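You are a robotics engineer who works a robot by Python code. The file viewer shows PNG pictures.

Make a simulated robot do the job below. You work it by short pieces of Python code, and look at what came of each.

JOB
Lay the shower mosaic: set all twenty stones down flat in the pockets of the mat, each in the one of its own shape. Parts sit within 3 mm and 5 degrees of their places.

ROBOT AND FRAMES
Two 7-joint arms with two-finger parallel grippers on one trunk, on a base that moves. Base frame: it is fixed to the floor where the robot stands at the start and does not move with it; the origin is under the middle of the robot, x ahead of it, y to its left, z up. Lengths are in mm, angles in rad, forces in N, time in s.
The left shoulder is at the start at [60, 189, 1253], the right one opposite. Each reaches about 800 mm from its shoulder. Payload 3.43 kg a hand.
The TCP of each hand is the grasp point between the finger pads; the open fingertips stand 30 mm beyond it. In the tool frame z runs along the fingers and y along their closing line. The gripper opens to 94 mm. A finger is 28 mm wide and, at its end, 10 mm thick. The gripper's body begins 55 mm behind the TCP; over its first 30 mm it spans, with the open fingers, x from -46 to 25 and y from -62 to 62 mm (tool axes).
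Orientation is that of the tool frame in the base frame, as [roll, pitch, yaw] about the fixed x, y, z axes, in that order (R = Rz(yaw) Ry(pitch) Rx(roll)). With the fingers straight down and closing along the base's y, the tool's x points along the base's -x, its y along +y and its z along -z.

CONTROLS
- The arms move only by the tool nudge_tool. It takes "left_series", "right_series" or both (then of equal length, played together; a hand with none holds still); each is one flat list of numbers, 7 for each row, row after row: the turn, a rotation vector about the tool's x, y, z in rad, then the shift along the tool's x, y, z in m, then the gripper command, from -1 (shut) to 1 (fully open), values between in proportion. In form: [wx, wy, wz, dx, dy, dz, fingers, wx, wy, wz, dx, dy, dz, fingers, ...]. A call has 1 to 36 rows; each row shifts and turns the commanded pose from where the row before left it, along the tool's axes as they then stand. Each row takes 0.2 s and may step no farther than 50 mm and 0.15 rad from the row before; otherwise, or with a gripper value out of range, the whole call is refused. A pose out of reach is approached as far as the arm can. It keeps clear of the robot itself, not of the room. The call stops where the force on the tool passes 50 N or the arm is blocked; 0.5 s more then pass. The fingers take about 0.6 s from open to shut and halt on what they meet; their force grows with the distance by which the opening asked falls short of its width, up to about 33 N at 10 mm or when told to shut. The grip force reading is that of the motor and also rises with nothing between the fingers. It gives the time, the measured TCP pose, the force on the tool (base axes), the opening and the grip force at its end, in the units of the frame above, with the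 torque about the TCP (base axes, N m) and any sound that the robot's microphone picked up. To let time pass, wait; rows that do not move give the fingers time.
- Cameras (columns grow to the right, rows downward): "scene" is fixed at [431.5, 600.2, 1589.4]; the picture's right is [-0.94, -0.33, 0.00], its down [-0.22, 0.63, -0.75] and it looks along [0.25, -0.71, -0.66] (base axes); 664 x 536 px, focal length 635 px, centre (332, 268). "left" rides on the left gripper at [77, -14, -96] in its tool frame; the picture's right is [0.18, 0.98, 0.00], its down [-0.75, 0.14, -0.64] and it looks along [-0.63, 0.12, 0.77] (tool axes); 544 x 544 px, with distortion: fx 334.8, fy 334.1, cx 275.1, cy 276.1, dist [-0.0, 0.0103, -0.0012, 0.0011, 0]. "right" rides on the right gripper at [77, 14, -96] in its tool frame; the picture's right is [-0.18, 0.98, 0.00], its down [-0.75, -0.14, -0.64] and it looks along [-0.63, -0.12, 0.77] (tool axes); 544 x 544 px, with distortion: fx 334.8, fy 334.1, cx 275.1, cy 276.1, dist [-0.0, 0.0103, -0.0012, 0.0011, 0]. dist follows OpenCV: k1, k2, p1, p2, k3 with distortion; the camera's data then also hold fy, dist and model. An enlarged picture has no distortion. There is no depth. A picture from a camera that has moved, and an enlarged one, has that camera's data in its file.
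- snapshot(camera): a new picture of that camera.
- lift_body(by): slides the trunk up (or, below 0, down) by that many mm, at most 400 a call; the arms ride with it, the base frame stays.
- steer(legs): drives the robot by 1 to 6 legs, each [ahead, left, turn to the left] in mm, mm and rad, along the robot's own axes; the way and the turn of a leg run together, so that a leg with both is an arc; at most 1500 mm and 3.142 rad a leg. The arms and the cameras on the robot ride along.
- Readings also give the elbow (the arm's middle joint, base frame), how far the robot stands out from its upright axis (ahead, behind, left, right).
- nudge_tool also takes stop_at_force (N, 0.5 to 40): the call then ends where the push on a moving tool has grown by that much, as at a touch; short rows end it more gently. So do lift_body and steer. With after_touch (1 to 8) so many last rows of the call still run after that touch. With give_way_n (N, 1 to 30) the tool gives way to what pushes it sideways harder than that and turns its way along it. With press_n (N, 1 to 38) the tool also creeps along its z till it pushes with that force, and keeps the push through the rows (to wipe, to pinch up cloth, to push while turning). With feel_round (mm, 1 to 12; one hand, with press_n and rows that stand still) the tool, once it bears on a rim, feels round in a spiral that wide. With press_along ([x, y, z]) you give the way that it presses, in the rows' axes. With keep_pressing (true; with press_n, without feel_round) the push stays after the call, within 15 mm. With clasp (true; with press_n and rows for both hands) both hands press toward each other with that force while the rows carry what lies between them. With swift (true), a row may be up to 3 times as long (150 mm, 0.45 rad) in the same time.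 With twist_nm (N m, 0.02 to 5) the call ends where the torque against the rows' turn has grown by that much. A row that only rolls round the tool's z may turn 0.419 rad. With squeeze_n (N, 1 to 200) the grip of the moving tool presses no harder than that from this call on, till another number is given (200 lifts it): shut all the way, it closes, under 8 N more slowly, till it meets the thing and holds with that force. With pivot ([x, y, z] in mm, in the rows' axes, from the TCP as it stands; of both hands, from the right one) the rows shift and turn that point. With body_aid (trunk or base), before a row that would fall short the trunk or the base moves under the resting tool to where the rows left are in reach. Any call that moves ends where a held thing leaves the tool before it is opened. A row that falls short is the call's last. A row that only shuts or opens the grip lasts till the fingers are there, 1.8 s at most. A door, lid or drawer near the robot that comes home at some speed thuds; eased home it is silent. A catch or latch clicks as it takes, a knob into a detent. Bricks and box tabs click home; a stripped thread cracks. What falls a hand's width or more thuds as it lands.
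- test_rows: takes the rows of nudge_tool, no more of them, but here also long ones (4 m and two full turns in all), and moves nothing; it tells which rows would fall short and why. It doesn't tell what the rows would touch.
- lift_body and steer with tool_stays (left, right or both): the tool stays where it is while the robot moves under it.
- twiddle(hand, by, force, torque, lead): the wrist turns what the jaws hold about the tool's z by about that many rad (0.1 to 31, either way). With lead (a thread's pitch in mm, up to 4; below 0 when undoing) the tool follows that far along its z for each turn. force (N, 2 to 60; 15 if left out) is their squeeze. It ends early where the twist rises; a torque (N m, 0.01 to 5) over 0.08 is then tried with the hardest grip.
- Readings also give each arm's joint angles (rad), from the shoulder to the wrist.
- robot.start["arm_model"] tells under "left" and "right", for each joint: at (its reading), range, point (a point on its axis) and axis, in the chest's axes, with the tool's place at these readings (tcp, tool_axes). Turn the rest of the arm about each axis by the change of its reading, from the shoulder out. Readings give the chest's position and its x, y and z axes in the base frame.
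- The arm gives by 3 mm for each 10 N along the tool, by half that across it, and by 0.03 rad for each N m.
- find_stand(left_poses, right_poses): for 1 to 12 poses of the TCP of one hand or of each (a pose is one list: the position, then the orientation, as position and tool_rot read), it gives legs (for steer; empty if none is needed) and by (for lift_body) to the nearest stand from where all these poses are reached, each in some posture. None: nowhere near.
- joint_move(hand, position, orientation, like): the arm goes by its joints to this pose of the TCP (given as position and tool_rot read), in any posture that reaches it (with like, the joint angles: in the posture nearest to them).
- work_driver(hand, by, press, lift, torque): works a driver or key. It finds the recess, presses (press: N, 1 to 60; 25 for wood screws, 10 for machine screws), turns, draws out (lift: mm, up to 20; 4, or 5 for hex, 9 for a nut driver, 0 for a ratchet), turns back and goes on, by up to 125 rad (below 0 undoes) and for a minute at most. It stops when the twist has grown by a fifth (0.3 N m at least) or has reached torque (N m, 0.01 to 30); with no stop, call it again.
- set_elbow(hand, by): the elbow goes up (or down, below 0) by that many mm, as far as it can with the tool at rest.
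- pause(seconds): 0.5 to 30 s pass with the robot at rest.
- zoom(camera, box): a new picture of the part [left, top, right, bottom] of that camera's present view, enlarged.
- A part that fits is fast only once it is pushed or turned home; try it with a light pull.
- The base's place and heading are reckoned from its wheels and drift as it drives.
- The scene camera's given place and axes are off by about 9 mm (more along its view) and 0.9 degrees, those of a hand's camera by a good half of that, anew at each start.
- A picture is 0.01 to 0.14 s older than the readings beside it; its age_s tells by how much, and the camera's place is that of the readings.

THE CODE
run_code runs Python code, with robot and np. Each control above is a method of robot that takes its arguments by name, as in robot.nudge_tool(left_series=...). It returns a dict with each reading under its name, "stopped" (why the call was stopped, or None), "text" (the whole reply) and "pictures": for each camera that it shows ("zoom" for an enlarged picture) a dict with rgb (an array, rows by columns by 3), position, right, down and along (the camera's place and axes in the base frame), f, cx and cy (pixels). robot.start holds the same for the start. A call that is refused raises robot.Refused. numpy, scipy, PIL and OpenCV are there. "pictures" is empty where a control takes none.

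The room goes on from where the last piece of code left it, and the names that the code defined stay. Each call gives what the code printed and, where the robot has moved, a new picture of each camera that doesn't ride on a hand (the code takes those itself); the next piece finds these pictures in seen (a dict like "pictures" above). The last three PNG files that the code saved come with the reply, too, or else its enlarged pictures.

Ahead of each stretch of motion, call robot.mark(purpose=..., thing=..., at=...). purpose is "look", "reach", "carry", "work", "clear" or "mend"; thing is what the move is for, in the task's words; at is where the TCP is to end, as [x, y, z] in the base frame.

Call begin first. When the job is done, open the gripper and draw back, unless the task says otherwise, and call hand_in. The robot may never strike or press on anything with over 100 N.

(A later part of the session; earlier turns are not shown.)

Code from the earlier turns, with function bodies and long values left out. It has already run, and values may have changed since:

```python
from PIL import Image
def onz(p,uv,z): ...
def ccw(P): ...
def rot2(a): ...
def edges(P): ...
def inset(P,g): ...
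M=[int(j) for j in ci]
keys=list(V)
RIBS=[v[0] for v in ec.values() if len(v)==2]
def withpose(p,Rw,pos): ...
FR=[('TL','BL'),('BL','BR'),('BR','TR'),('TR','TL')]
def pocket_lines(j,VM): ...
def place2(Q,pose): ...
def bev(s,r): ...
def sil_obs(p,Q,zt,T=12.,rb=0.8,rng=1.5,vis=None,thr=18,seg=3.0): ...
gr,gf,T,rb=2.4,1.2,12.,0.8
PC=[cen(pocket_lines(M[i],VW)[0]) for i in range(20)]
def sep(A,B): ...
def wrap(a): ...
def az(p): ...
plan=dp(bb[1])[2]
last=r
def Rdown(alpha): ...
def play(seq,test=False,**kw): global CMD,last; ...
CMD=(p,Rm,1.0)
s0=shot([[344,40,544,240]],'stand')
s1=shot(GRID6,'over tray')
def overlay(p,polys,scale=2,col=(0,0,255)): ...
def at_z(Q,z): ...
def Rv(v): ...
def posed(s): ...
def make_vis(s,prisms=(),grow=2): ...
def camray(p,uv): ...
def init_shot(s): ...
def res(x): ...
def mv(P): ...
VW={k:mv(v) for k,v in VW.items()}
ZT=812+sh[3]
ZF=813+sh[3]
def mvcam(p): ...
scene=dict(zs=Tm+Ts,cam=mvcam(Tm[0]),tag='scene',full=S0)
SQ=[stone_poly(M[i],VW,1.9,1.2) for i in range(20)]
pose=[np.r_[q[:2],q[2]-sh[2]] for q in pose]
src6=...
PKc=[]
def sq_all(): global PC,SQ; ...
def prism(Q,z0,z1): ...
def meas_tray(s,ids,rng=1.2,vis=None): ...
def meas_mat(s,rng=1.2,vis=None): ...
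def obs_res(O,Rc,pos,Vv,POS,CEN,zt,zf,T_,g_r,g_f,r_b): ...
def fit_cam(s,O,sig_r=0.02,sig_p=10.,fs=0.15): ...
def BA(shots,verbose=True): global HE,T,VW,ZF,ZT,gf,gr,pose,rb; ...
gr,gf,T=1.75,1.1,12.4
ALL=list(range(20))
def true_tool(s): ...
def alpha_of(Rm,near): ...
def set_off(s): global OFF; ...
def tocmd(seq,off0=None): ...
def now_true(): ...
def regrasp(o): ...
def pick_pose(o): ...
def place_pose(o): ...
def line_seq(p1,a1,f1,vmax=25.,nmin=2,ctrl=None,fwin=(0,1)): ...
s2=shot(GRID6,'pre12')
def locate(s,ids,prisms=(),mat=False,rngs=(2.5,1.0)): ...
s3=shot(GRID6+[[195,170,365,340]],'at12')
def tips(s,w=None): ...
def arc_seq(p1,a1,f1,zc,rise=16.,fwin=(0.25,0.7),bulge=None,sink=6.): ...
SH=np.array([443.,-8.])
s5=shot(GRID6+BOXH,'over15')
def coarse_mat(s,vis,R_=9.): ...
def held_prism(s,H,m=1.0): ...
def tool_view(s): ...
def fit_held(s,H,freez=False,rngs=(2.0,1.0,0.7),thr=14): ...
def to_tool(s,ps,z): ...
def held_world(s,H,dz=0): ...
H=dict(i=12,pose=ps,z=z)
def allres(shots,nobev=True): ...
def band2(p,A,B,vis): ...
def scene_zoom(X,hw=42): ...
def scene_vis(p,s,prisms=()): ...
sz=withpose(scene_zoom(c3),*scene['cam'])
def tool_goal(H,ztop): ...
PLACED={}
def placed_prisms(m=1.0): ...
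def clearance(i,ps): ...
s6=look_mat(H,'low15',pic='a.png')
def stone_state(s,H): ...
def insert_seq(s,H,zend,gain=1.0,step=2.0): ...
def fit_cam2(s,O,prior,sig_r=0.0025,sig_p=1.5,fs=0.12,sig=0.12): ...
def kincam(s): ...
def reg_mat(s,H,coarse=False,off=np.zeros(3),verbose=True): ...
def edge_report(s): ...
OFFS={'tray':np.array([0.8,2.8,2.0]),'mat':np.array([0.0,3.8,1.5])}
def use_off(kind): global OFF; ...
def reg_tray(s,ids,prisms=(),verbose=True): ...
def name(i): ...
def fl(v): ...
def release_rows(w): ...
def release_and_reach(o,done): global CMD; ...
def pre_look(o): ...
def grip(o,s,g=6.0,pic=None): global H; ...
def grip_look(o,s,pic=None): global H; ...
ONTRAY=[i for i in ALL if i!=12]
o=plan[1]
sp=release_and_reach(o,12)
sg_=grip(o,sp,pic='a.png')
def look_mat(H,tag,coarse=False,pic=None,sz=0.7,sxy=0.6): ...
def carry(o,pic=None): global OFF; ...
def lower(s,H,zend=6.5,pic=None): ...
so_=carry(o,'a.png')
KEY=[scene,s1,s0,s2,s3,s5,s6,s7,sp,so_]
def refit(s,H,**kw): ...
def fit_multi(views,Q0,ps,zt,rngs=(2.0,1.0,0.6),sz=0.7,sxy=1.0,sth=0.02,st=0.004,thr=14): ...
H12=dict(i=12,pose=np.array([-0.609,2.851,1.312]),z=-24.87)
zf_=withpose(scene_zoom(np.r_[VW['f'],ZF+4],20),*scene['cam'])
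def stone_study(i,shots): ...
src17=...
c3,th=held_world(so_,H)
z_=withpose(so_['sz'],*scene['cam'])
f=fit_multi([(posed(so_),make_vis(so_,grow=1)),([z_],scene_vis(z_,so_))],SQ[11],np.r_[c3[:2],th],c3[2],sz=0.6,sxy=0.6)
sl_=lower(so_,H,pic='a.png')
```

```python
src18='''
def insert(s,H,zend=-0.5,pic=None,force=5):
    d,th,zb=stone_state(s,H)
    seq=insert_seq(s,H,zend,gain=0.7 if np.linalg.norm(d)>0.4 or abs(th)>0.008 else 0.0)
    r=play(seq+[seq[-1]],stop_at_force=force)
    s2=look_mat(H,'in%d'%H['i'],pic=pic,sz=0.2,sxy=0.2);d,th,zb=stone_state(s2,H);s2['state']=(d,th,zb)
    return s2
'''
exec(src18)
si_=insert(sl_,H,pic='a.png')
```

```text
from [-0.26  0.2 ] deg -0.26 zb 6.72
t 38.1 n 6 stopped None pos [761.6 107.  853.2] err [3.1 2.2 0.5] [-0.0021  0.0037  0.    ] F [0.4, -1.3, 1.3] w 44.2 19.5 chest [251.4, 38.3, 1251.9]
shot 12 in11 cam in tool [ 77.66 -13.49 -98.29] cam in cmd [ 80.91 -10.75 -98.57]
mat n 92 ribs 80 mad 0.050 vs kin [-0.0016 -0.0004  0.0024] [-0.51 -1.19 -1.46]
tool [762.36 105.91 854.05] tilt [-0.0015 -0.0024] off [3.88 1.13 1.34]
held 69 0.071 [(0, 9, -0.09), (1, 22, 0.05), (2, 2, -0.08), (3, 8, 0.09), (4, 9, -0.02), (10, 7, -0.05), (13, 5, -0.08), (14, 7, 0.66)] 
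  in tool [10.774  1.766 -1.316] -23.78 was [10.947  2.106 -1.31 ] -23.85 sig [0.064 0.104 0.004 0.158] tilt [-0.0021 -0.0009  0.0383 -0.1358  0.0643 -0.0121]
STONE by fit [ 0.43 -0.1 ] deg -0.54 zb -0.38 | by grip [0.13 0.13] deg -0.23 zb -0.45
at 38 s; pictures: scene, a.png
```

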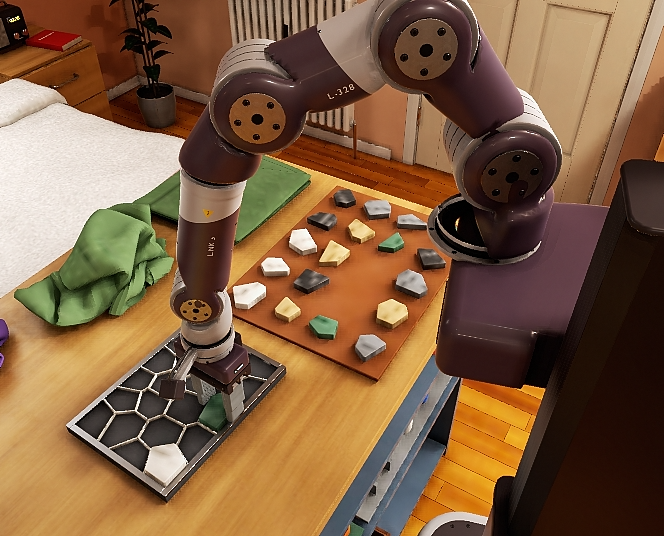

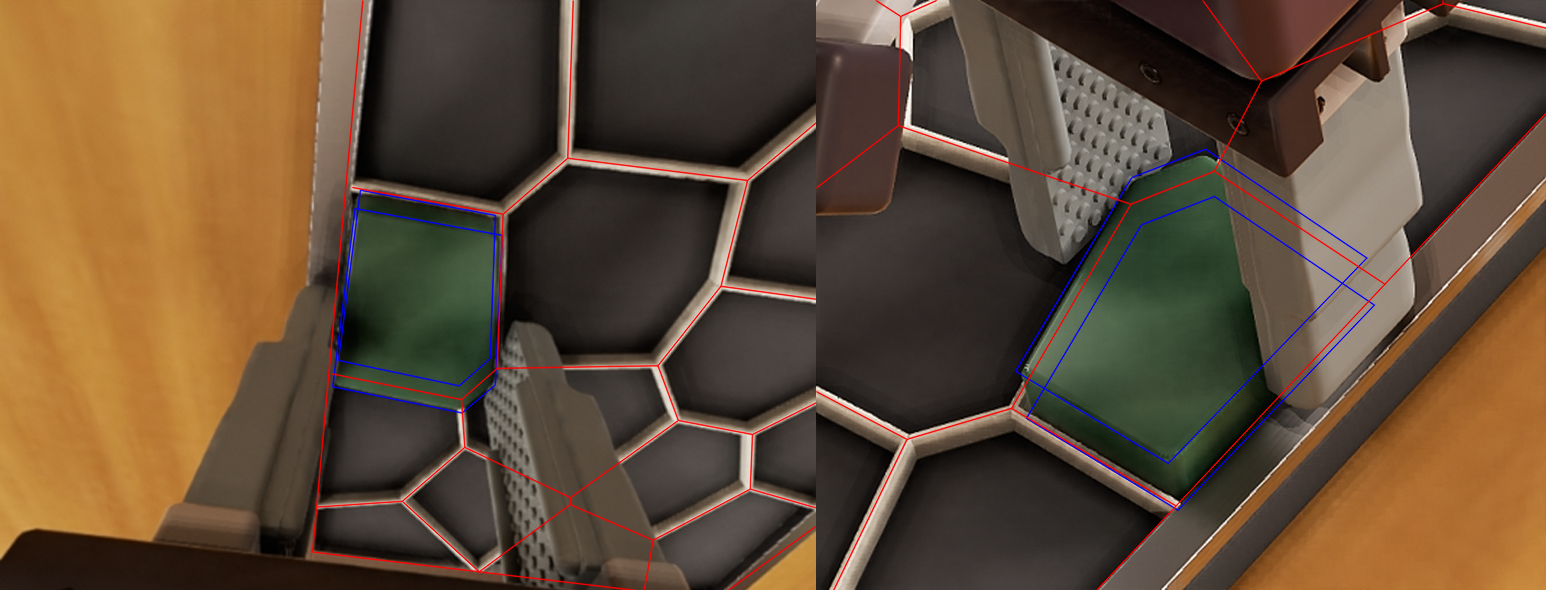

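```python
src19='''
def finger_gap(H,w,ex=3.0):
    pg,ag=tool_goal(H,0);Rm=Rdown(ag);out=99
    for sg in(1,-1):
        P=ccw((np.array([[x,sg*y,0] for x,y in((-14,w/2),(14,w/2),(14,w/2+11.3+ex),(-14,w/2+11.3+ex))])@Rm.T+pg)[:,:2])
        for m in PLACED: out=min(out,sep(P,place2(SQ[m],PLACED[m])))
    return out
def tray_gap(o,s):
    xy,al,w=pick_pose(o);Rm=Rdown(al);w=last['left_gripper_width'];out=99
    for sg in(1,-1):
        P=ccw((np.array([[x,sg*y,0] for x,y in((-14,w/2),(14,w/2),(14,w/2+11.3),(-14,w/2+11.3))])@Rm.T)[:,:2]+xy)
        for m in ONTRAY:
            if m!=o['i']: out=min(out,sep(P,place2(SQ[m],pose[m])))
    return out
def need(c,msg):
    if not c: raise RuntimeError('check failed: '+msg)
def fetch(k,done,g=6.0):
    """release the last stone, fetch stone k of the plan, bring it low over its pocket"""
    global o,sp,sg_,so_,sl_
    o=plan[k];print('=== stone',o['i'],'-> pocket',M[o['i']],'blocked' if o['blocked'] else 'free')
    sp=release_and_reach(o,done);need(sp is not None,'reach')
    if done is not None: check_placed(done,'c.png')
    take(g)
def take(g):
    global sg_
    xy,al,w=pick_pose(o);tg=tray_gap(o,sp);print('tray gap %.1f'%tg)
    need(np.linalg.norm(xy-true_tool(sp)[0][:2])<7 and len(sp['O'])>30 and np.linalg.norm((sp['f']['pose']-pose[o['i']])[:2])<1.2 and tg>1.5,'pre-grasp')
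    sg_=grip(o,sp,g);need(sg_ is not None,'grip')
    need(abs(last['left_gripper_width']-w)<3 and last['left_finger_force']>10 and 30+H['z']>g-1.8,'grip width')
    bring()
def bring():
    global so_,sl_
    print('finger gap at the pocket %.1f'%finger_gap(H,last['left_gripper_width']))
    so_=carry(o,'a.png');need(so_ is not None,'carry')
    Hn=so_['H'];need(np.linalg.norm(Hn['pose'][:2]-H['pose'][:2])<1.5 and abs(Hn['z']-H['z'])<1.5 and len(so_['O'])>20,'held fit')
    H.update(Hn);sl_=lower(so_,H,zend=6.5 if not o['blocked'] else 7.5,pic='b.png')
def check_placed(i,pic=None):
    z_=withpose(scene_zoom(np.r_[PC[i],ZF+8],32),*scene['cam']);Q=place2(SQ[i],np.r_[PC[i],0])
    if pic: Image.fromarray(overlay(z_,[(at_z(Q,ZF+T),(0,80,255))],1)).save(pic)
def seat(pic=None):
    global si_
    d,th,zb=stone_state(sl_,H);need(np.linalg.norm(d)<1.6 and abs(th)<0.025,'alignment')
    si_=insert(sl_,H,pic=pic);d,th,zb=si_['state'];need(zb<1.2,'seated');PLACED[H['i']]=np.r_[PC[H['i']]+d*0.5,th*0.5]
'''
exec(src19)
PLACED[11]=np.r_[PC[11],0];PLACED[12]=np.r_[PC[12]+[-0.5,0],0]
fetch(2,11)
```

```text
=== stone 13 -> pocket 10 free
t 39.1 n 3 stopped None pos [761.5 107.7 851.9] err [ 3.   2.9 -0.8] [-0.0015  0.0058  0.    ] F [-0.2, 0.4, 0.6] w 49.9 0.0 chest [251.7, 38.6, 1251.8]
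t 43.2 n 16 stopped None pos [ 613.4 -359.2  863.9] err [ 2.6  4.1 -2. ] [0.0001 0.0086 0.0016] F [0.5, 0.0, 0.4] w 40.3 0.1 chest [251.7, 34.6, 1252.3]
shot 13 pre13 cam in tool [ 77.35 -12.75 -99.12] cam in cmd [ 82.5  -11.59 -96.92]
tray n 264 stones [4, 8, 9, 13, 14, 17, 18] mad 0.142 vs kin [ 0.      0.0003 -0.0008] [-1.35 -0.99 -0.46]
tool [ 613.8 -360.7  866.3] to go [-1.4   0.98] deg 0.01 tilt [-0.0057  0.003 ] | own fit [ 0.28  -0.369 -0.003] [(0, 9, 0.74), (1, 14, -0.67), (2, 22, 0.01), (3, 36, 0.0)]
tray gap 12.0
t 45.4 n 9 stopped None pos [ 613.9 -359.4  848. ] err [ 4.5  2.9 -0.4] [0.0041 0.0099 0.0025] F [-0.3, -0.1, -0.1] w 30.9 22.2 chest [251.7, 34.6, 1252.3]
shot 14 grip13 cam in tool [ 75.71 -14.69 -98.44] cam in cmd [ 80.32 -11.07 -98.15]
tray n 151 stones [4, 8, 9, 14, 17, 18, 19] mad 0.127 vs kin [ 0.0015 -0.0007 -0.0004] [-0.82  0.67  0.05]
w model 32.3 grip depth 4.59 expected [ 9.906 -2.653 -2.877] fit [ 9.875 -2.059 -2.883] 53 0.062 [(0, 11, 0.7), (1, 8, -0.04), (2, 20, 0.06), (3, 14, 0.01)]
finger gap at the pocket 14.9
t 50.0 n 19 stopped None pos [857.8 211.5 872.3] err [ 5.6  4.1 -1.1] [ 0.0013  0.0065 -0.0042] F [-0.2, -0.2, -0.1] w 30.9 22.8 chest [251.7, 38.2, 1249.9]
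shot 15 over13 cam in tool [ 77.3  -14.23 -98.79] cam in cmd [ 72.31  -8.47 -98.18]
coarse (np.float32(53.743385), array([ 0.25, -1.25,  0.  ]))
mat n 109 ribs 84 mad 0.038 vs kin [ 0.0021 -0.0025  0.0003] [-0.02 -1.4  -0.39]
tool [857.73 210.6  874.64] tilt [-0.0023  0.0003] off [5.57 3.19 1.23]
held 77 0.028 [(0, 12, -0.02), (1, 8, -0.0), (2, 20, 0.01), (3, 14, 0.03), (10, 9, 0.01), (11, 1, 0.35), (12, 4, -0.07), (13, 9, -0.01)] 
  in tool [10.091 -2.146 -2.878] -25.8 was [ 9.875 -2.059 -2.883] -25.41 sig [0.194 0.081 0.005 0.327] tilt [-0.0016  0.0006  0.0459 -0.1122  0.2294  0.0133]
STONE by fit [3.5  0.79] deg 0.06 zb 18.24 | by grip [3.65 0.66] deg -0.21 zb 18.64
t 51.4 n 6 stopped None pos [851.5 209.5 860.6] err [ 2.8  2.9 -1.1] [ 0.0013  0.0065 -0.0031] F [-0.5, 0.1, -0.6] w 30.9 21.8 chest [251.7, 38.2, 1249.9]
shot 16 low13 cam in tool [ 75.42 -14.66 -97.3 ] cam in cmd [ 72.86 -10.86 -96.72]
mat n 89 ribs 63 mad 0.040 vs kin [ 0.0011 -0.001   0.0014] [ 0.18 -0.95  0.8 ]
tool [853.29 208.1  862.59] tilt [-0.0029 -0.0004] off [4.6  1.5  0.93]
held 66 0.059 [(0, 12, -0.06), (1, 8, 0.5), (2, 20, 0.0), (3, 12, 0.02), (11, 1, 0.32), (12, 4, -0.07), (13, 9, -0.0)] 
  in tool [10.06  -2.183 -2.876] -25.87 was [10.091 -2.146 -2.878] -25.8 sig [0.145 0.082 0.005 0.223] tilt [-1.700e-03  1.000e-04  1.150e-01 -9.870e-02  2.558e-01 -7.280e-02]
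STONE by fit [-0.92 -1.69] deg 0.21 zb 6.12 | by grip [-0.99 -1.73] deg 0.07 zb 6.20
at 51 s; pictures: scene, c.png, a.png, b.png
```

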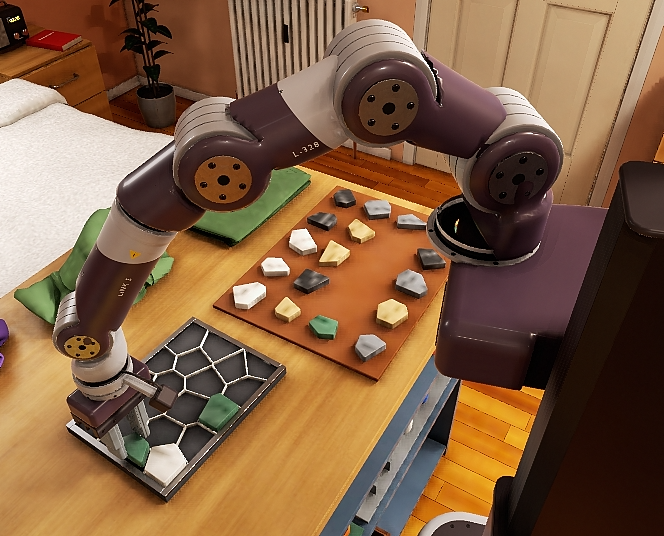

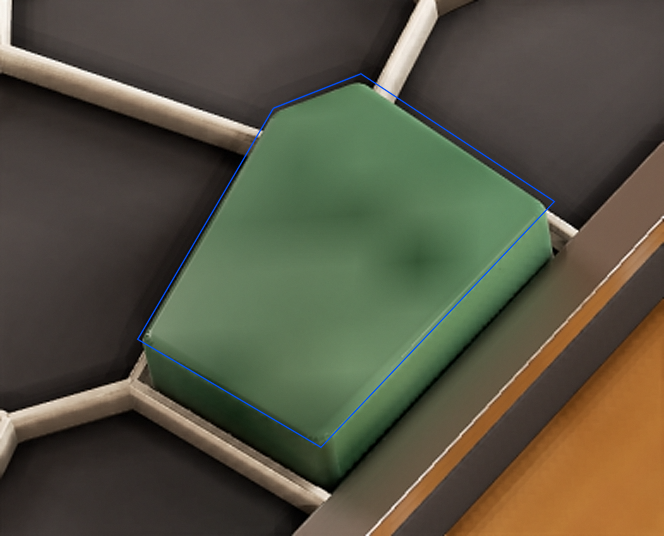

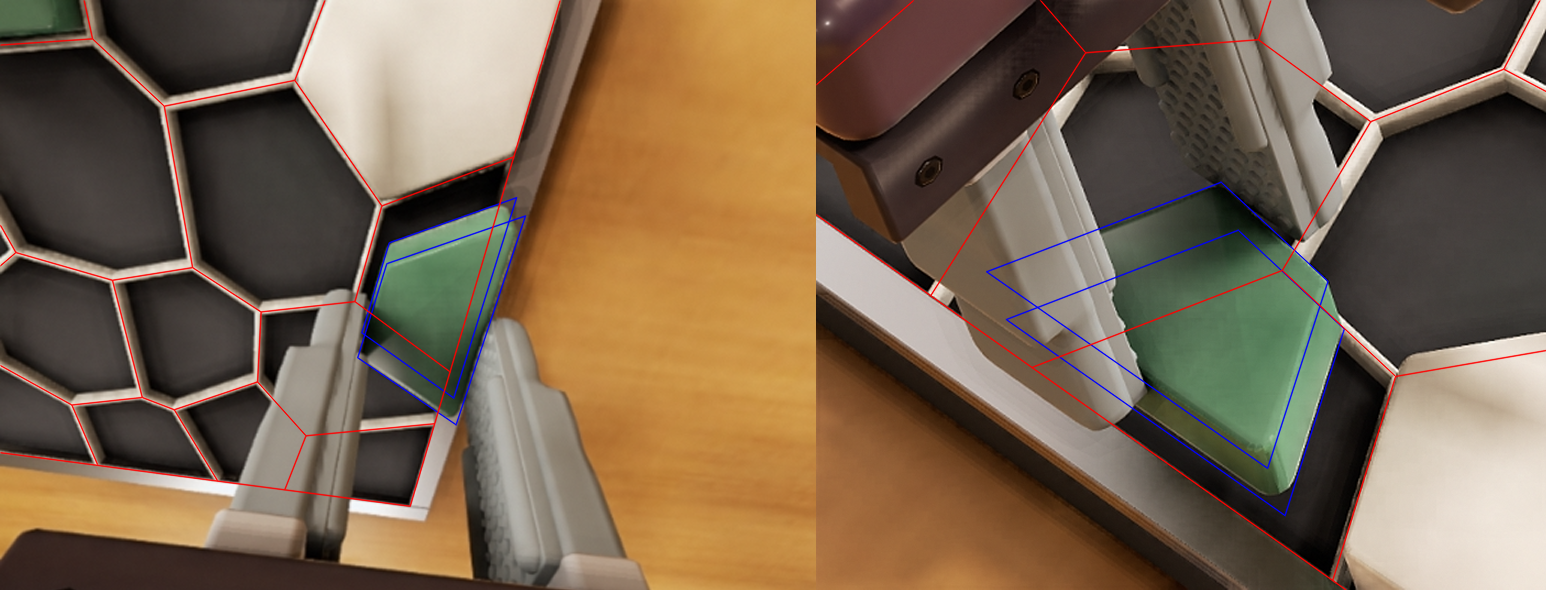

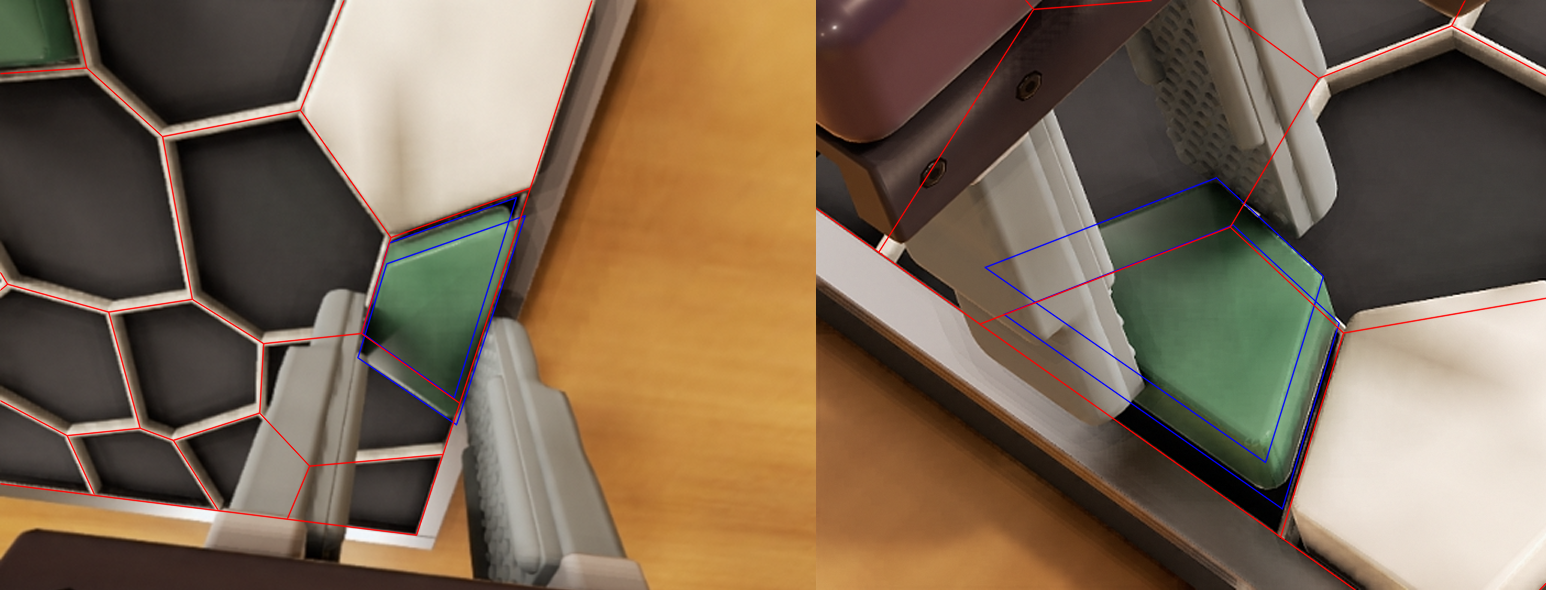

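```python
src20='''
def insert_seq(s,H,zend,gain=1.0,step=2.0):
    d,th,zb=stone_state(s,H);print('from',d.round(2),'deg %.2f'%np.degrees(th),'zb %.2f'%zb)
    c,_=held_world(s,H);p,Rm=true_tool(s);Rz=Rv([0,0,-th*gain])
    dp=(Rz@(p-c)+c-p)-np.r_[d*gain,0];q=CMD[0]+dp;Rq=Rz@CMD[1]
    zs=[0.3,0.8] if np.linalg.norm(d)>1.0 else [0.6]
    n=max(2,int(np.ceil((zb-zend-zs[-1])/step)));zs+=[zs[-1]+(zb-zend-zs[-1])*(k+1)/n for k in range(n)]
    return [(q-[0,0,z],Rq,CMD[2]) for z in zs]
def insert(s,H,zend=-0.5,pic=None,force=5):
    d,th,zb=stone_state(s,H)
    seq=insert_seq(s,H,zend,gain=0.8 if np.linalg.norm(d)>0.4 or abs(th)>0.008 else 0.0)
    r=play(seq+[seq[-1]],stop_at_force=force)
    s2=look_mat(H,'in%d'%H['i'],pic=pic,sz=0.2,sxy=0.2);d,th,zb=stone_state(s2,H);s2['state']=(d,th,zb)
    return s2
def seat(pic=None):
    global si_
    d,th,zb=stone_state(sl_,H);need(np.linalg.norm(d)<2.6 and abs(th)<0.03,'alignment')
    si_=insert(sl_,H,pic=pic);d,th,zb=si_['state'];need(zb<1.2 and not last['stopped'],'seated');PLACED[H['i']]=np.r_[PC[H['i']]+d*0.5,th*0.5]
'''
exec(src20)
seat('a.png')
```

```text
from [-0.99 -1.73] deg 0.07 zb 6.20
t 52.8 n 6 stopped None pos [853.2 210.3 853.9] err [ 3.7  2.3 -1.1] [ 0.0013  0.0065 -0.0022] F [0.0, 0.2, 2.2] w 30.9 22.5 chest [251.2, 38.1, 1250.0]
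shot 17 in13 cam in tool [ 77.56 -13.26 -98.69] cam in cmd [ 73.95  -9.85 -98.12]
mat n 82 ribs 58 mad 0.033 vs kin [ 0.0006 -0.0006  0.0008] [ 0.94 -1.75 -0.33]
tool [853.96 209.9  856.1 ] tilt [-0.0038 -0.0011] off [4.48 1.92 1.13]
held 66 0.068 [(0, 12, 0.03), (1, 8, 0.54), (2, 20, 0.05), (3, 13, -0.0), (11, 1, 0.81), (12, 3, -0.04), (13, 9, 0.03)] 
  in tool [10.268 -2.059 -2.878] -25.95 was [10.091 -2.146 -2.878] -25.8 sig [0.118 0.08  0.005 0.165] tilt [-0.0011 -0.0003  0.2171  0.0218  0.0658 -0.2056]
STONE by fit [-0.5   0.02] deg 0.05 zb -0.44 | by grip [-0.36  0.05] deg 0.04 zb -0.29
at 53 s; pictures: scene, a.png
```

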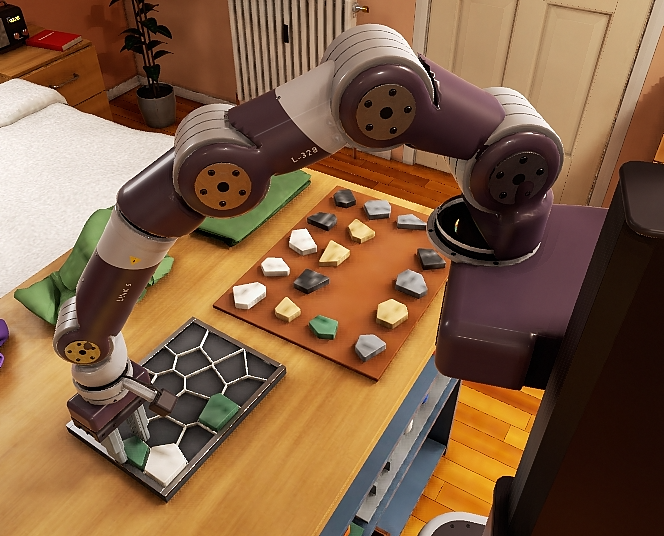

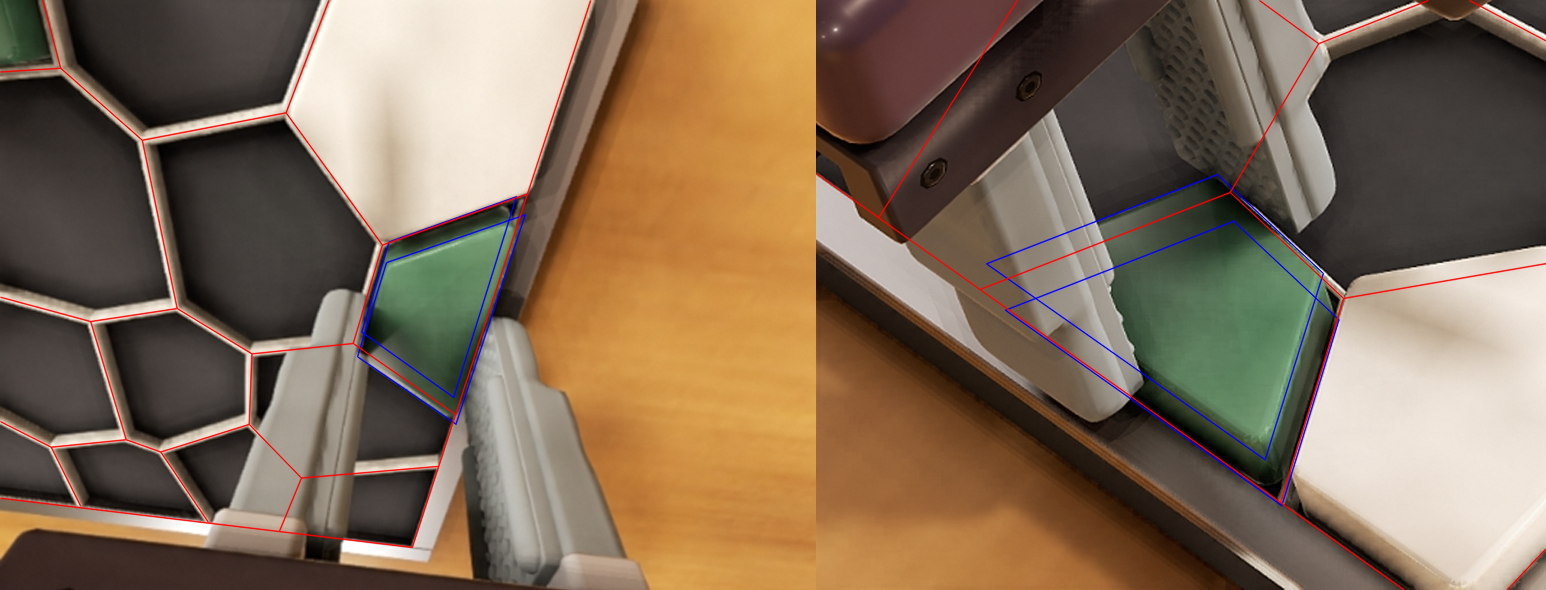

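```python
KEY+=[sp,so_];BA(KEY,verbose=False)
fetch(3,13)
```

```text
ZT ZF T gr gf rb [824.783 817.449  13.216   1.836   0.984   1.368] [2.014 2.027 0.117 0.021 0.032 0.112]
HE [ 8.70000e-03 -1.30000e-03 -3.80000e-03  7.45156e+01 -1.45980e+01
 -8.93000e+01] [7.0000e-04 7.0000e-04 1.1000e-03 2.1650e-01 2.1380e-01 1.9962e+00]
mat [181.58 247.73 181.59 247.74]
=== stone 3 -> pocket 16 free
t 53.9 n 3 stopped None pos [853.4 210.9 852.9] err [ 3.9  2.9 -2.1] [-0.0009  0.0019 -0.0012] F [-0.3, -0.5, 0.7] w 37.0 0.1 chest [251.7, 38.2, 1249.9]
t 58.5 n 18 stopped None pos [ 763.3 -380.1  866.8] err [2.7 4.1 0.2] [0.0033 0.0059 0.0006] F [0.4, 0.1, 1.1] w 49.8 0.1 chest [251.0, 34.5, 1250.6]
shot 18 pre3 cam in tool [ 76.7  -14.82 -97.12] cam in cmd [ 74.49 -10.37 -97.79]
tray n 254 stones [2, 3, 4, 7, 8, 9] mad 0.107 vs kin [ 0.0014 -0.0002  0.0019] [-0.84  0.62 -0.29]
tool [ 763.2 -379.7  867.7] to go [-0.33 -1.3 ] deg -0.08 tilt [-0.0003  0.0036] | own fit [-0.541 -0.059  0.004] [(0, 34, -0.07), (1, 20, -0.65), (2, 8, -0.31), (3, 18, -0.1), (4, 20, -0.06)]
tray gap 14.1
t 61.0 n 9 stopped None pos [ 762.7 -381.5  846.9] err [ 2.5  4.  -0.8] [ 0.0041  0.0088 -0.005 ] F [0.1, -0.5, -0.6] w 41.8 20.2 chest [252.1, 34.8, 1253.0]
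shot 19 grip3 cam in tool [ 76.28 -15.28 -98.  ] cam in cmd [ 74.11 -10.58 -97.88]
tray n 135 stones [2, 4, 7, 8, 9] mad 0.050 vs kin [ 0.002  -0.0002 -0.0001] [-0.59  0.71 -0.29]
w model 43.0 grip depth 6.25 expected [-7.749 -4.084  1.842] fit [-7.879 -2.581  1.853] 72 0.169 [(0, 12, -0.5), (1, 22, -0.24), (2, 6, 0.09), (3, 12, -0.08), (4, 20, -0.15)]
finger gap at the pocket 6.4
t 65.6 n 18 stopped None pos [774.8 161.  872. ] err [3.1 2.6 0.2] [-0.0012  0.0068 -0.0017] F [0.4, 0.0, -1.5] w 41.8 19.4 chest [251.6, 37.5, 1250.1]
shot 20 over3 cam in tool [ 76.29 -13.88 -97.76] cam in cmd [ 72.61 -16.61 -98.06]
coarse (np.float32(51.881306), array([ 0.25, -2.  ,  0.  ]))
mat n 82 ribs 75 mad 0.038 vs kin [-0.0008  0.0006  0.0008] [-0.25  1.01  0.59]
tool [774.46 163.42 874.41] tilt [-0.0003  0.0014] off [2.77 5.06 2.57]
held 93 0.068 [(0, 12, -0.3), (1, 22, -0.02), (2, 6, 0.32), (3, 12, -0.08), (4, 20, 0.07), (10, 8, -0.01), (13, 3, -0.29), (14, 10, 0.02)] 
  in tool [-8.028 -2.805  1.839] -24.03 was [-7.879 -2.581  1.853] -23.75 sig [0.096 0.136 0.004 0.204] tilt [-1.000e-04  1.900e-03  1.086e-01 -9.470e-02  1.750e-01 -4.800e-03]
STONE by fit [-1.08  2.42] deg -1.04 zb 19.72 | by grip [-0.91  2.24] deg -0.24 zb 20.01
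t 67.1 n 6 stopped None pos [776.1 157.7 857. ] err [ 3.2  1.8 -1.6] [ 0.0006  0.0062 -0.0028] F [-0.2, -0.4, -0.7] w 41.8 19.9 chest [251.6, 37.4, 1250.1]
shot 21 low3 cam in tool [ 74.68 -14.41 -98.21] cam in cmd [ 72.08 -17.4  -96.58]
mat n 67 ribs 61 mad 0.039 vs kin [-0.0006  0.0001 -0.0001] [ 0.02 -0.4   1.53]
tool [776.98 159.61 860.39] tilt [ 0.0004 -0.0019] off [4.05 3.69 1.77]
held 91 0.061 [(0, 12, -0.02), (1, 21, -0.15), (2, 6, 0.05), (3, 12, -0.03), (4, 20, -0.0), (10, 7, -0.02), (13, 3, -0.16), (14, 10, 0.01)] 
  in tool [-8.19  -2.565  1.838] -24.13 was [-8.028 -2.805  1.839] -24.03 sig [0.079 0.114 0.004 0.158] tilt [-0.0003 -0.0006 -0.021  -0.1638  0.1734  0.0474]
STONE by fit [ 1.59 -1.38] deg -0.15 zb 5.57 | by grip [ 1.32 -1.5 ] deg -0.08 zb 5.67
at 67 s; pictures: scene, c.png, a.png, b.png
```

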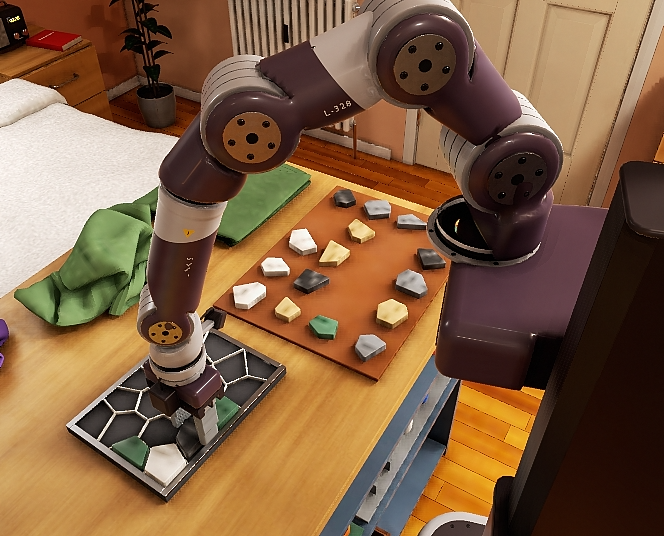

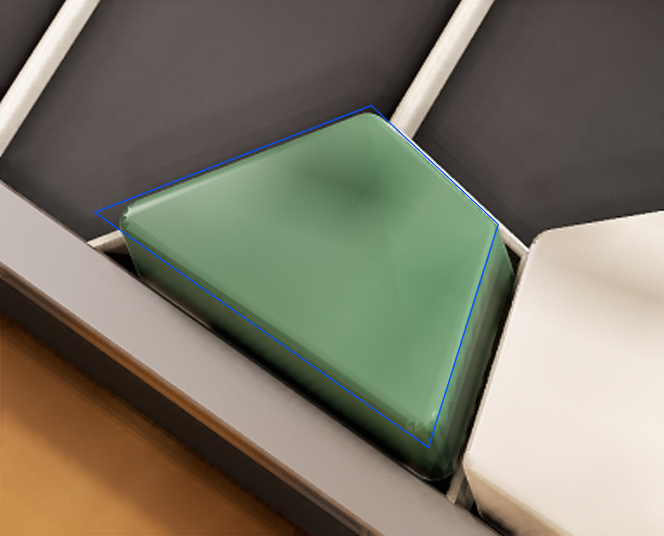

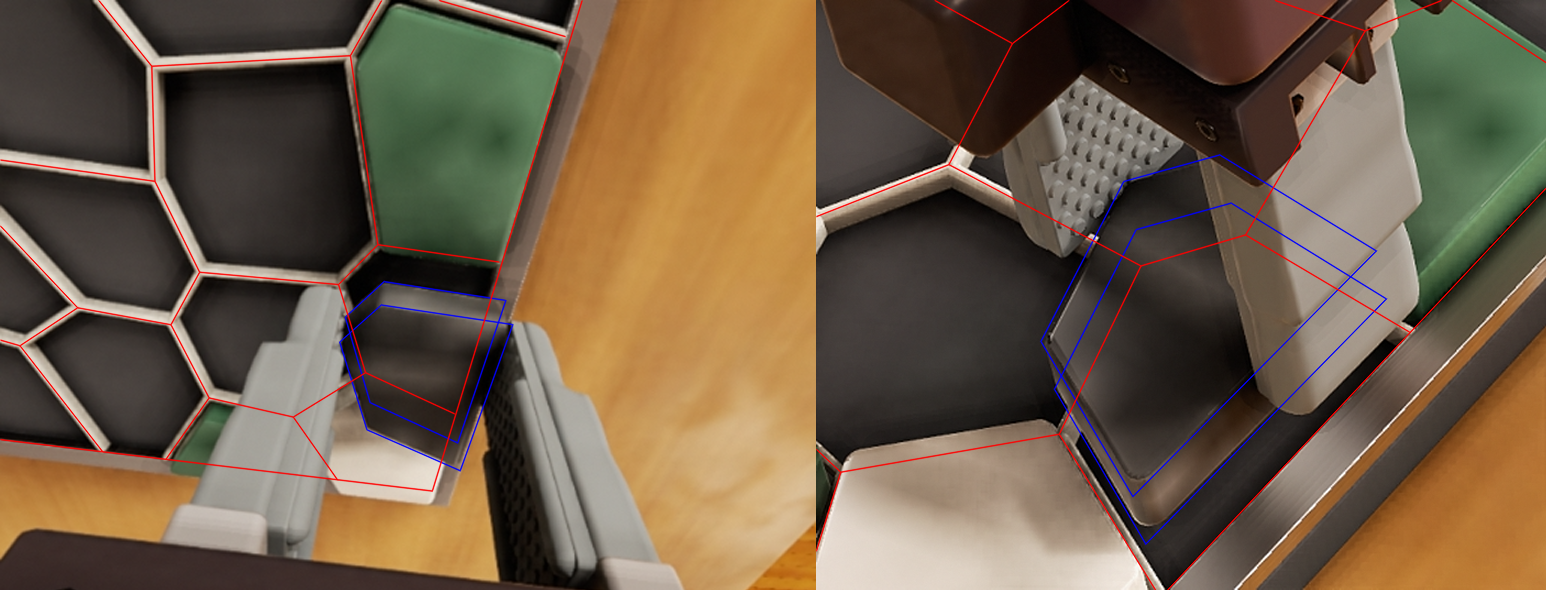

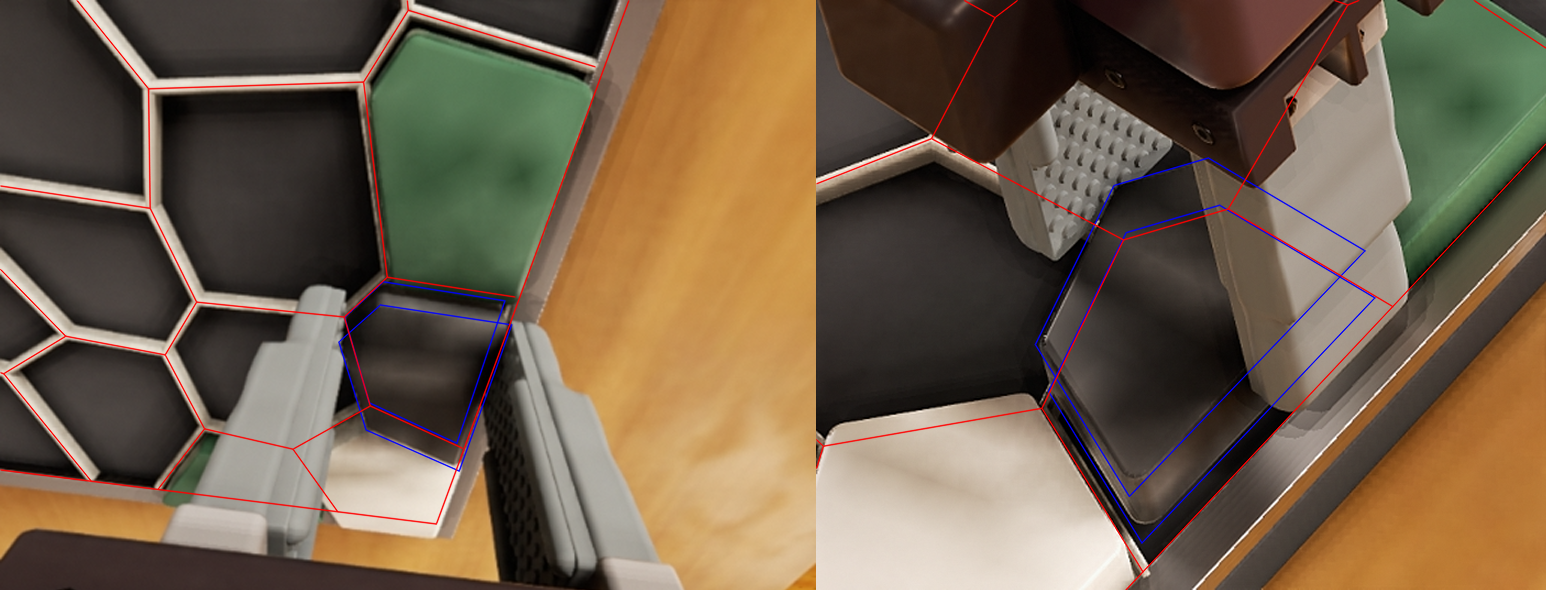

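```python
src21='''
def lower(s,H,zend=6.5,pic=None):
    d,th,zb=stone_state(s,H);c,_=held_world(s,H);p,Rm=true_tool(s);Rz=Rv([0,0,-th])
    dp=(Rz@(p-c)+c-p)-np.r_[d,0];Rq=Rz@CMD[1];dz=np.array([0,0,zend-zb])
    er=(p[:2]-SH)/np.linalg.norm(p[:2]-SH);et=np.array([-er[1],er[0]]);tr=TRAVEL
    for e in(er,et):
        c_=dp[:2]@e
        if c_*(tr@e)<0 and abs(tr@e)>0.15: dp[:2]-=e*np.sign(c_)*min(0.6*abs(c_),1.0)
    print('trim',dp[:2].round(2),'radial %.2f tangential %.2f'%(dp[:2]@er,dp[:2]@et),'travel r %.2f'%(tr@er))
    seq=[(CMD[0]+dp*a+dz*b,Rq,CMD[2]) for a,b in((0.45,0.04),(0.85,0.12),(1,0.3),(1,0.6),(1,0.87),(1,1),(1,1))]
    r=play(seq,stop_at_force=6)
    s2=look_mat(H,'low%d'%H['i'],pic=pic,sz=0.3,sxy=0.3);m=(true_tool(s2)[0]-p)[:2];print('moved radial %.2f tangential %.2f'%(m@er,m@et))
    return s2
def carry(o,pic=None):
    global OFF,TRAVEL
    use_off('tray');p0=now_true()[0];start_off=OFF[0].copy()
    pg,ag=tool_goal(H,ZF+T+5.5+T);a0=o['ab']+np.pi;ag=a0+wrap(ag-a0)
    seq=tocmd(arc_seq(pg+start_off-OFFS['mat'],ag,CMD[2],892))
    tr=(seq[-1][0]-seq[-6][0])[:2];TRAVEL=tr/np.linalg.norm(tr)
    t=play(seq,test=True)
    if 'every row' not in t: print(t);return None
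    robot.mark(purpose='carry',thing=name(o['i']),at=fl(pg-[0,0,T+5.5]))
    r=play(seq+[seq[-1]] if len(seq)<36 else seq)
    if r['stopped']: return None
    s=look_mat(H,'over%d'%o['i'],coarse=True,pic=pic);OFFS['mat']=0.5*OFFS['mat']+0.5*(true_tool(s)[0]-CMD[0]);return s
'''
exec(src21)
H.update(sl_['H'])
d,th,zb=stone_state(sl_,H)
seq=insert_seq(sl_,H,-0.5,gain=0.65);r=play(seq+[seq[-1]],stop_at_force=5)
si_=look_mat(H,'in3',pic='a.png',sz=0.2,sxy=0.2)
```

```text
from [ 1.6 -1.4] deg -0.15 zb 5.57
t 68.5 n 6 stopped None pos [773.8 159.4 853.3] err [1.9 2.6 0.8] [ 0.0001  0.0043 -0.0045] F [-0.4, 1.0, 2.2] w 41.8 20.1 chest [251.3, 37.5, 1250.2]
shot 22 in3 cam in tool [ 76.59 -16.37 -97.59] cam in cmd [ 73.58 -17.61 -98.35]
mat n 52 ribs 47 mad 0.048 vs kin [-0.0004  0.001  -0.0005] [-0.38  1.2   0.4 ]
tool [775.46 160.57 854.93] tilt [ 0.0005 -0.0023] off [3.56 3.73 2.39]
held 56 0.073 [(0, 12, 0.02), (2, 6, 0.28), (3, 9, 0.05), (4, 20, -0.14), (10, 8, -0.0), (14, 1, 0.3)] 
  in tool [-8.043 -2.212  1.839] -24.24 was [-8.19  -2.565  1.838] -24.13 sig [0.087 0.129 0.006 0.151] tilt [ 0.0016 -0.0008  0.2685  0.0303 -0.0471 -0.0676]
STONE by fit [ 0.37 -0.67] deg -0.06 zb 0.00 | by grip [ 0.08 -0.46] deg -0.13 zb 0.11
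at 69 s; pictures: scene, a.png
```

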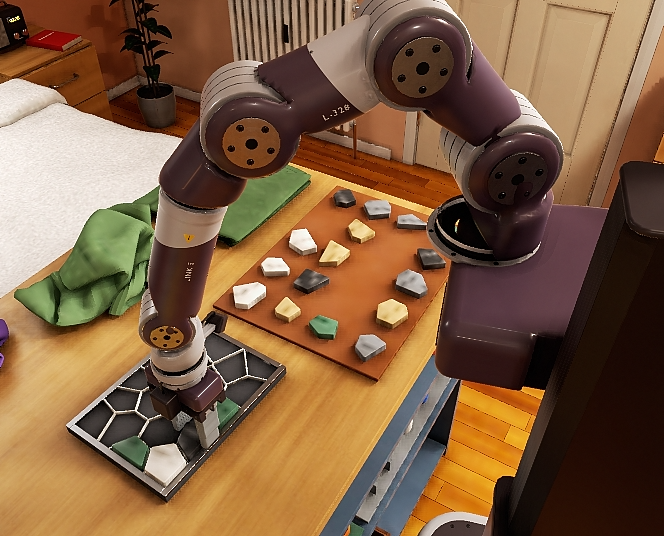

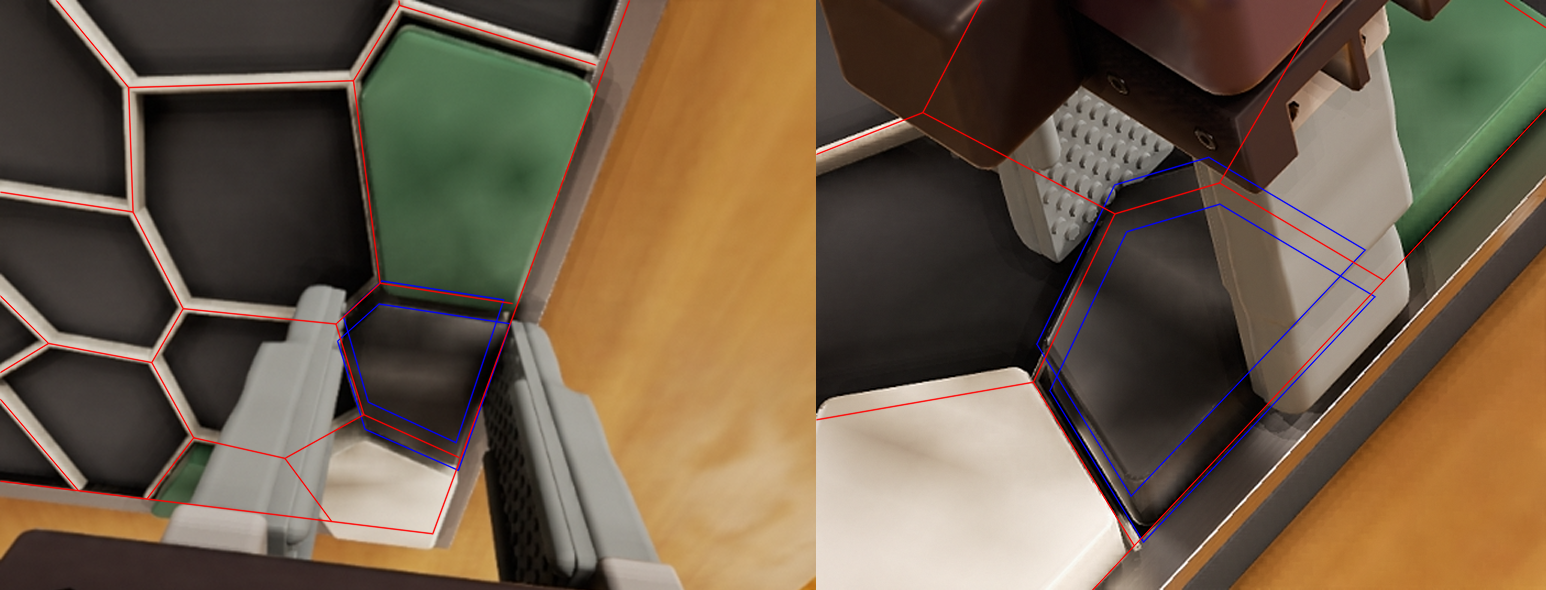

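```python
PLACED[3]=np.r_[PC[3]+[0.1,-0.3],0]
def planned_gaps(k0):
    pl=dict(PLACED);on=list(ONTRAY)
    for o_ in plan[k0:]:
        xy,al=place_pose(o_);xy2,al2,w=pick_pose(o_);on.remove(o_['i']);res=[]
        for c_,a_,ex,polys in((xy,al,3.0,[place2(SQ[m],pl[m]) for m in pl]),(xy2,al2,3.75,[place2(SQ[m],pose[m]) for m in on])):
            g_=[]
            for sg in(1,-1):
                P=ccw((np.array([[x,sg*y,0] for x,y in((-14,w/2),(14,w/2),(14,w/2+11.3+ex),(-14,w/2+11.3+ex))])@Rdown(a_).T)[:,:2]+c_)
                g_.append(round(float(min([sep(P,Q) for Q in polys]+[99])),1))
            res.append(g_)
        print(o_['i'],o_['blocked'],'mat',res[0],'tray',res[1]);pl[o_['i']]=np.r_[PC[o_['i']],0]
planned_gaps(4)
KEY+=[sp,so_];BA(KEY,verbose=False)
```

```text
17 False mat [2.2, 32.5] tray [32.7, 38.3]
18 False mat [31.4, 6.0] tray [85.3, 23.7]
5 False mat [31.7, 43.1] tray [37.2, 22.5]
15 False mat [13.3, 16.4] tray [51.7, 19.6]
14 False mat [40.3, 90.7] tray [27.4, 35.1]
8 False mat [9.3, 11.1] tray [20.5, 16.8]
2 False mat [28.3, 20.4] tray [26.8, 16.9]
7 False mat [26.8, 15.0] tray [68.8, 57.4]
19 True mat [-10.6, -12.3] tray [99.0, 99.0]
16 True mat [-10.7, 8.4] tray [47.9, 99.0]
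0 False mat [13.6, 9.7] tray [77.0, 29.1]
1 False mat [10.0, 4.6] tray [52.0, 23.1]
10 True mat [-10.6, -7.9] tray [95.1, 62.6]
4 True mat [-16.0, -10.6] tray [5.6, 71.5]
9 True mat [-10.6, -12.0] tray [99.0, 99.0]
6 True mat [-10.6, -14.6] tray [99.0, 99.0]
ZT ZF T gr gf rb [824.896 817.18   13.409   1.862   1.014   1.471] [2.01  2.022 0.111 0.02  0.03  0.106]
HE [ 8.50000e-03 -1.60000e-03 -4.60000e-03  7.44990e+01 -1.45212e+01
 -8.92658e+01] [6.0000e-04 7.0000e-04 1.0000e-03 2.0260e-01 2.0100e-01 1.9961e+00]
mat [181.76 247.92 181.78 247.93]
at 69 s; pictures: none, as the robot has not moved
```

```python
src6=src6.replace("[(g[5]-0.8)/0.3,(g[2]-12)/0.5]","[(g[5]-1.3)/0.03,(g[2]-13.15)/0.05]");exec(src6[src6.index('def BA'):]);BA(KEY,verbose=False)
fetch(4,3)
```

```text
ZT ZF T gr gf rb [824.812 817.2    13.205   1.868   1.033   1.297] [2.01  2.022 0.032 0.017 0.028 0.026]
HE [ 8.60000e-03 -1.70000e-03 -4.50000e-03  7.45187e+01 -1.45156e+01
 -8.92667e+01] [6.0000e-04 7.0000e-04 1.0000e-03 2.0250e-01 2.0070e-01 1.9961e+00]
mat [181.76 247.9  181.78 247.91]
=== stone 17 -> pocket 5 free
t 69.5 n 3 stopped None pos [775.1 160.3 851.6] err [ 3.2  3.5 -0.9] [0.0003 0.0053 0.0005] F [0.5, -0.8, 1.0] w 47.9 0.1 chest [251.5, 37.4, 1250.1]
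t 73.8 n 16 stopped None pos [ 560.9 -248.5  867. ] err [4.  2.6 0.3] [-0.0015  0.005   0.0036] F [-0.8, 0.3, 0.8] w 69.9 0.1 chest [251.3, 35.8, 1250.9]
shot 23 pre17 cam in tool [ 76.64 -14.12 -97.23] cam in cmd [ 71.88 -16.69 -97.79]
tray n 218 stones [7, 15, 16, 17, 18] mad 0.057 vs kin [-0.0023 -0.0011  0.0005] [0.26 0.85 0.97]
tool [ 561.  -246.9  868.9] to go [-1.62 -0.4 ] deg -0.12 tilt [-0.0016 -0.0023] | own fit [-0.07   0.041 -0.   ] [(0, 20, -0.0), (1, 8, 0.0), (2, 15, -0.35), (3, 14, 0.0), (4, 28, -0.0), (5, 13, -0.05)]
tray gap 32.7
t 76.0 n 9 stopped None pos [ 558.6 -249.7  847.4] err [3.3 1.8 0.8] [ 0.0029  0.0081 -0.0043] F [0.6, -0.4, 0.8] w 61.7 20.1 chest [250.9, 36.1, 1251.9]
shot 24 grip17 cam in tool [ 77.   -14.62 -97.26] cam in cmd [ 73.58 -16.93 -98.11]
tray n 66 stones [7, 16, 18] mad 0.042 vs kin [ 0.002   0.0006 -0.0005] [-0.28  1.66  0.33]
w model 62.4 grip depth 5.96 expected [ 3.197  2.514 -2.87 ] fit [ 3.607  2.364 -2.869] 78 0.05 [(0, 25, 0.05), (1, 15, 0.09), (3, 12, 0.05), (4, 26, 0.06)]
finger gap at the pocket 2.2
t 80.5 n 18 stopped None pos [887. 185. 869.] err [ 4.3  3.2 -2.2] [-0.0032  0.0057  0.0014] F [-0.5, -0.8, -0.4] w 61.7 20.5 chest [251.9, 39.0, 1251.2]
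shot 25 over17 cam in tool [ 76.29 -15.55 -97.38] cam in cmd [ 72.52 -11.   -95.57]
coarse (np.float32(53.2897), array([ 0.25, -1.25,  0.  ]))
mat n 82 ribs 55 mad 0.048 vs kin [ 0.0003 -0.0007 -0.0007] [-0.53 -0.45  0.14]
tool [887.33 183.31 870.44] tilt [-0.0012 -0.004 ] off [ 4.65  1.47 -0.78]
held 113 0.035 [(0, 25, -0.0), (1, 16, 0.0), (3, 12, -0.48), (4, 26, 0.04), (10, 12, 0.03), (11, 8, -0.03), (13, 5, 0.04), (14, 9, -0.26)] 
  in tool [ 3.679  2.41  -2.868] -23.88 was [ 3.607  2.364 -2.869] -24.04 sig [0.188 0.119 0.004 0.312] tilt [-2.000e-04 -1.100e-03 -4.000e-04 -2.600e-02  2.339e-01  1.514e-01]
STONE by fit [ 1.3  -2.62] deg 0.07 zb 16.17 | by grip [ 1.37 -2.64] deg 0.02 zb 16.00
trim [-1.22  2.69] radial -0.05 tangential 2.96 travel r 0.82
t 82.0 n 7 stopped None pos [885.4 185.5 859.9] err [ 3.9  1.  -1.6] [-0.0032  0.0057  0.0026] F [0.7, -0.5, -1.3] w 61.7 19.4 chest [252.0, 39.0, 1251.2]
shot 26 low17 cam in tool [ 76.76 -14.23 -97.79] cam in cmd [ 72.75 -11.98 -96.54]
mat n 69 ribs 51 mad 0.041 vs kin [-0.0005 -0.0002  0.0006] [-0.44 -0.42  0.99]
tool [885.71 185.41 862.56] tilt [-0.0015 -0.003 ] off [4.24 0.88 1.01]
held 101 0.042 [(0, 25, -0.0), (1, 16, 0.0), (3, 12, -0.58), (4, 26, 0.04), (11, 8, -0.0), (13, 5, 0.04), (14, 9, -0.21)] 
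  in tool [ 3.704  2.446 -2.868] -23.84 was [ 3.679  2.41  -2.868] -23.88 sig [0.134 0.121 0.004 0.215] tilt [-2.000e-04 -1.000e-04  9.800e-03 -5.910e-02  2.448e-01  1.619e-01]
STONE by fit [-0.36 -0.53] deg 0.12 zb 8.33 | by grip [-0.34 -0.54] deg 0.13 zb 8.28
moved radial -0.66 tangential 2.57
at 82 s; pictures: scene, c.png, a.png, b.png
```

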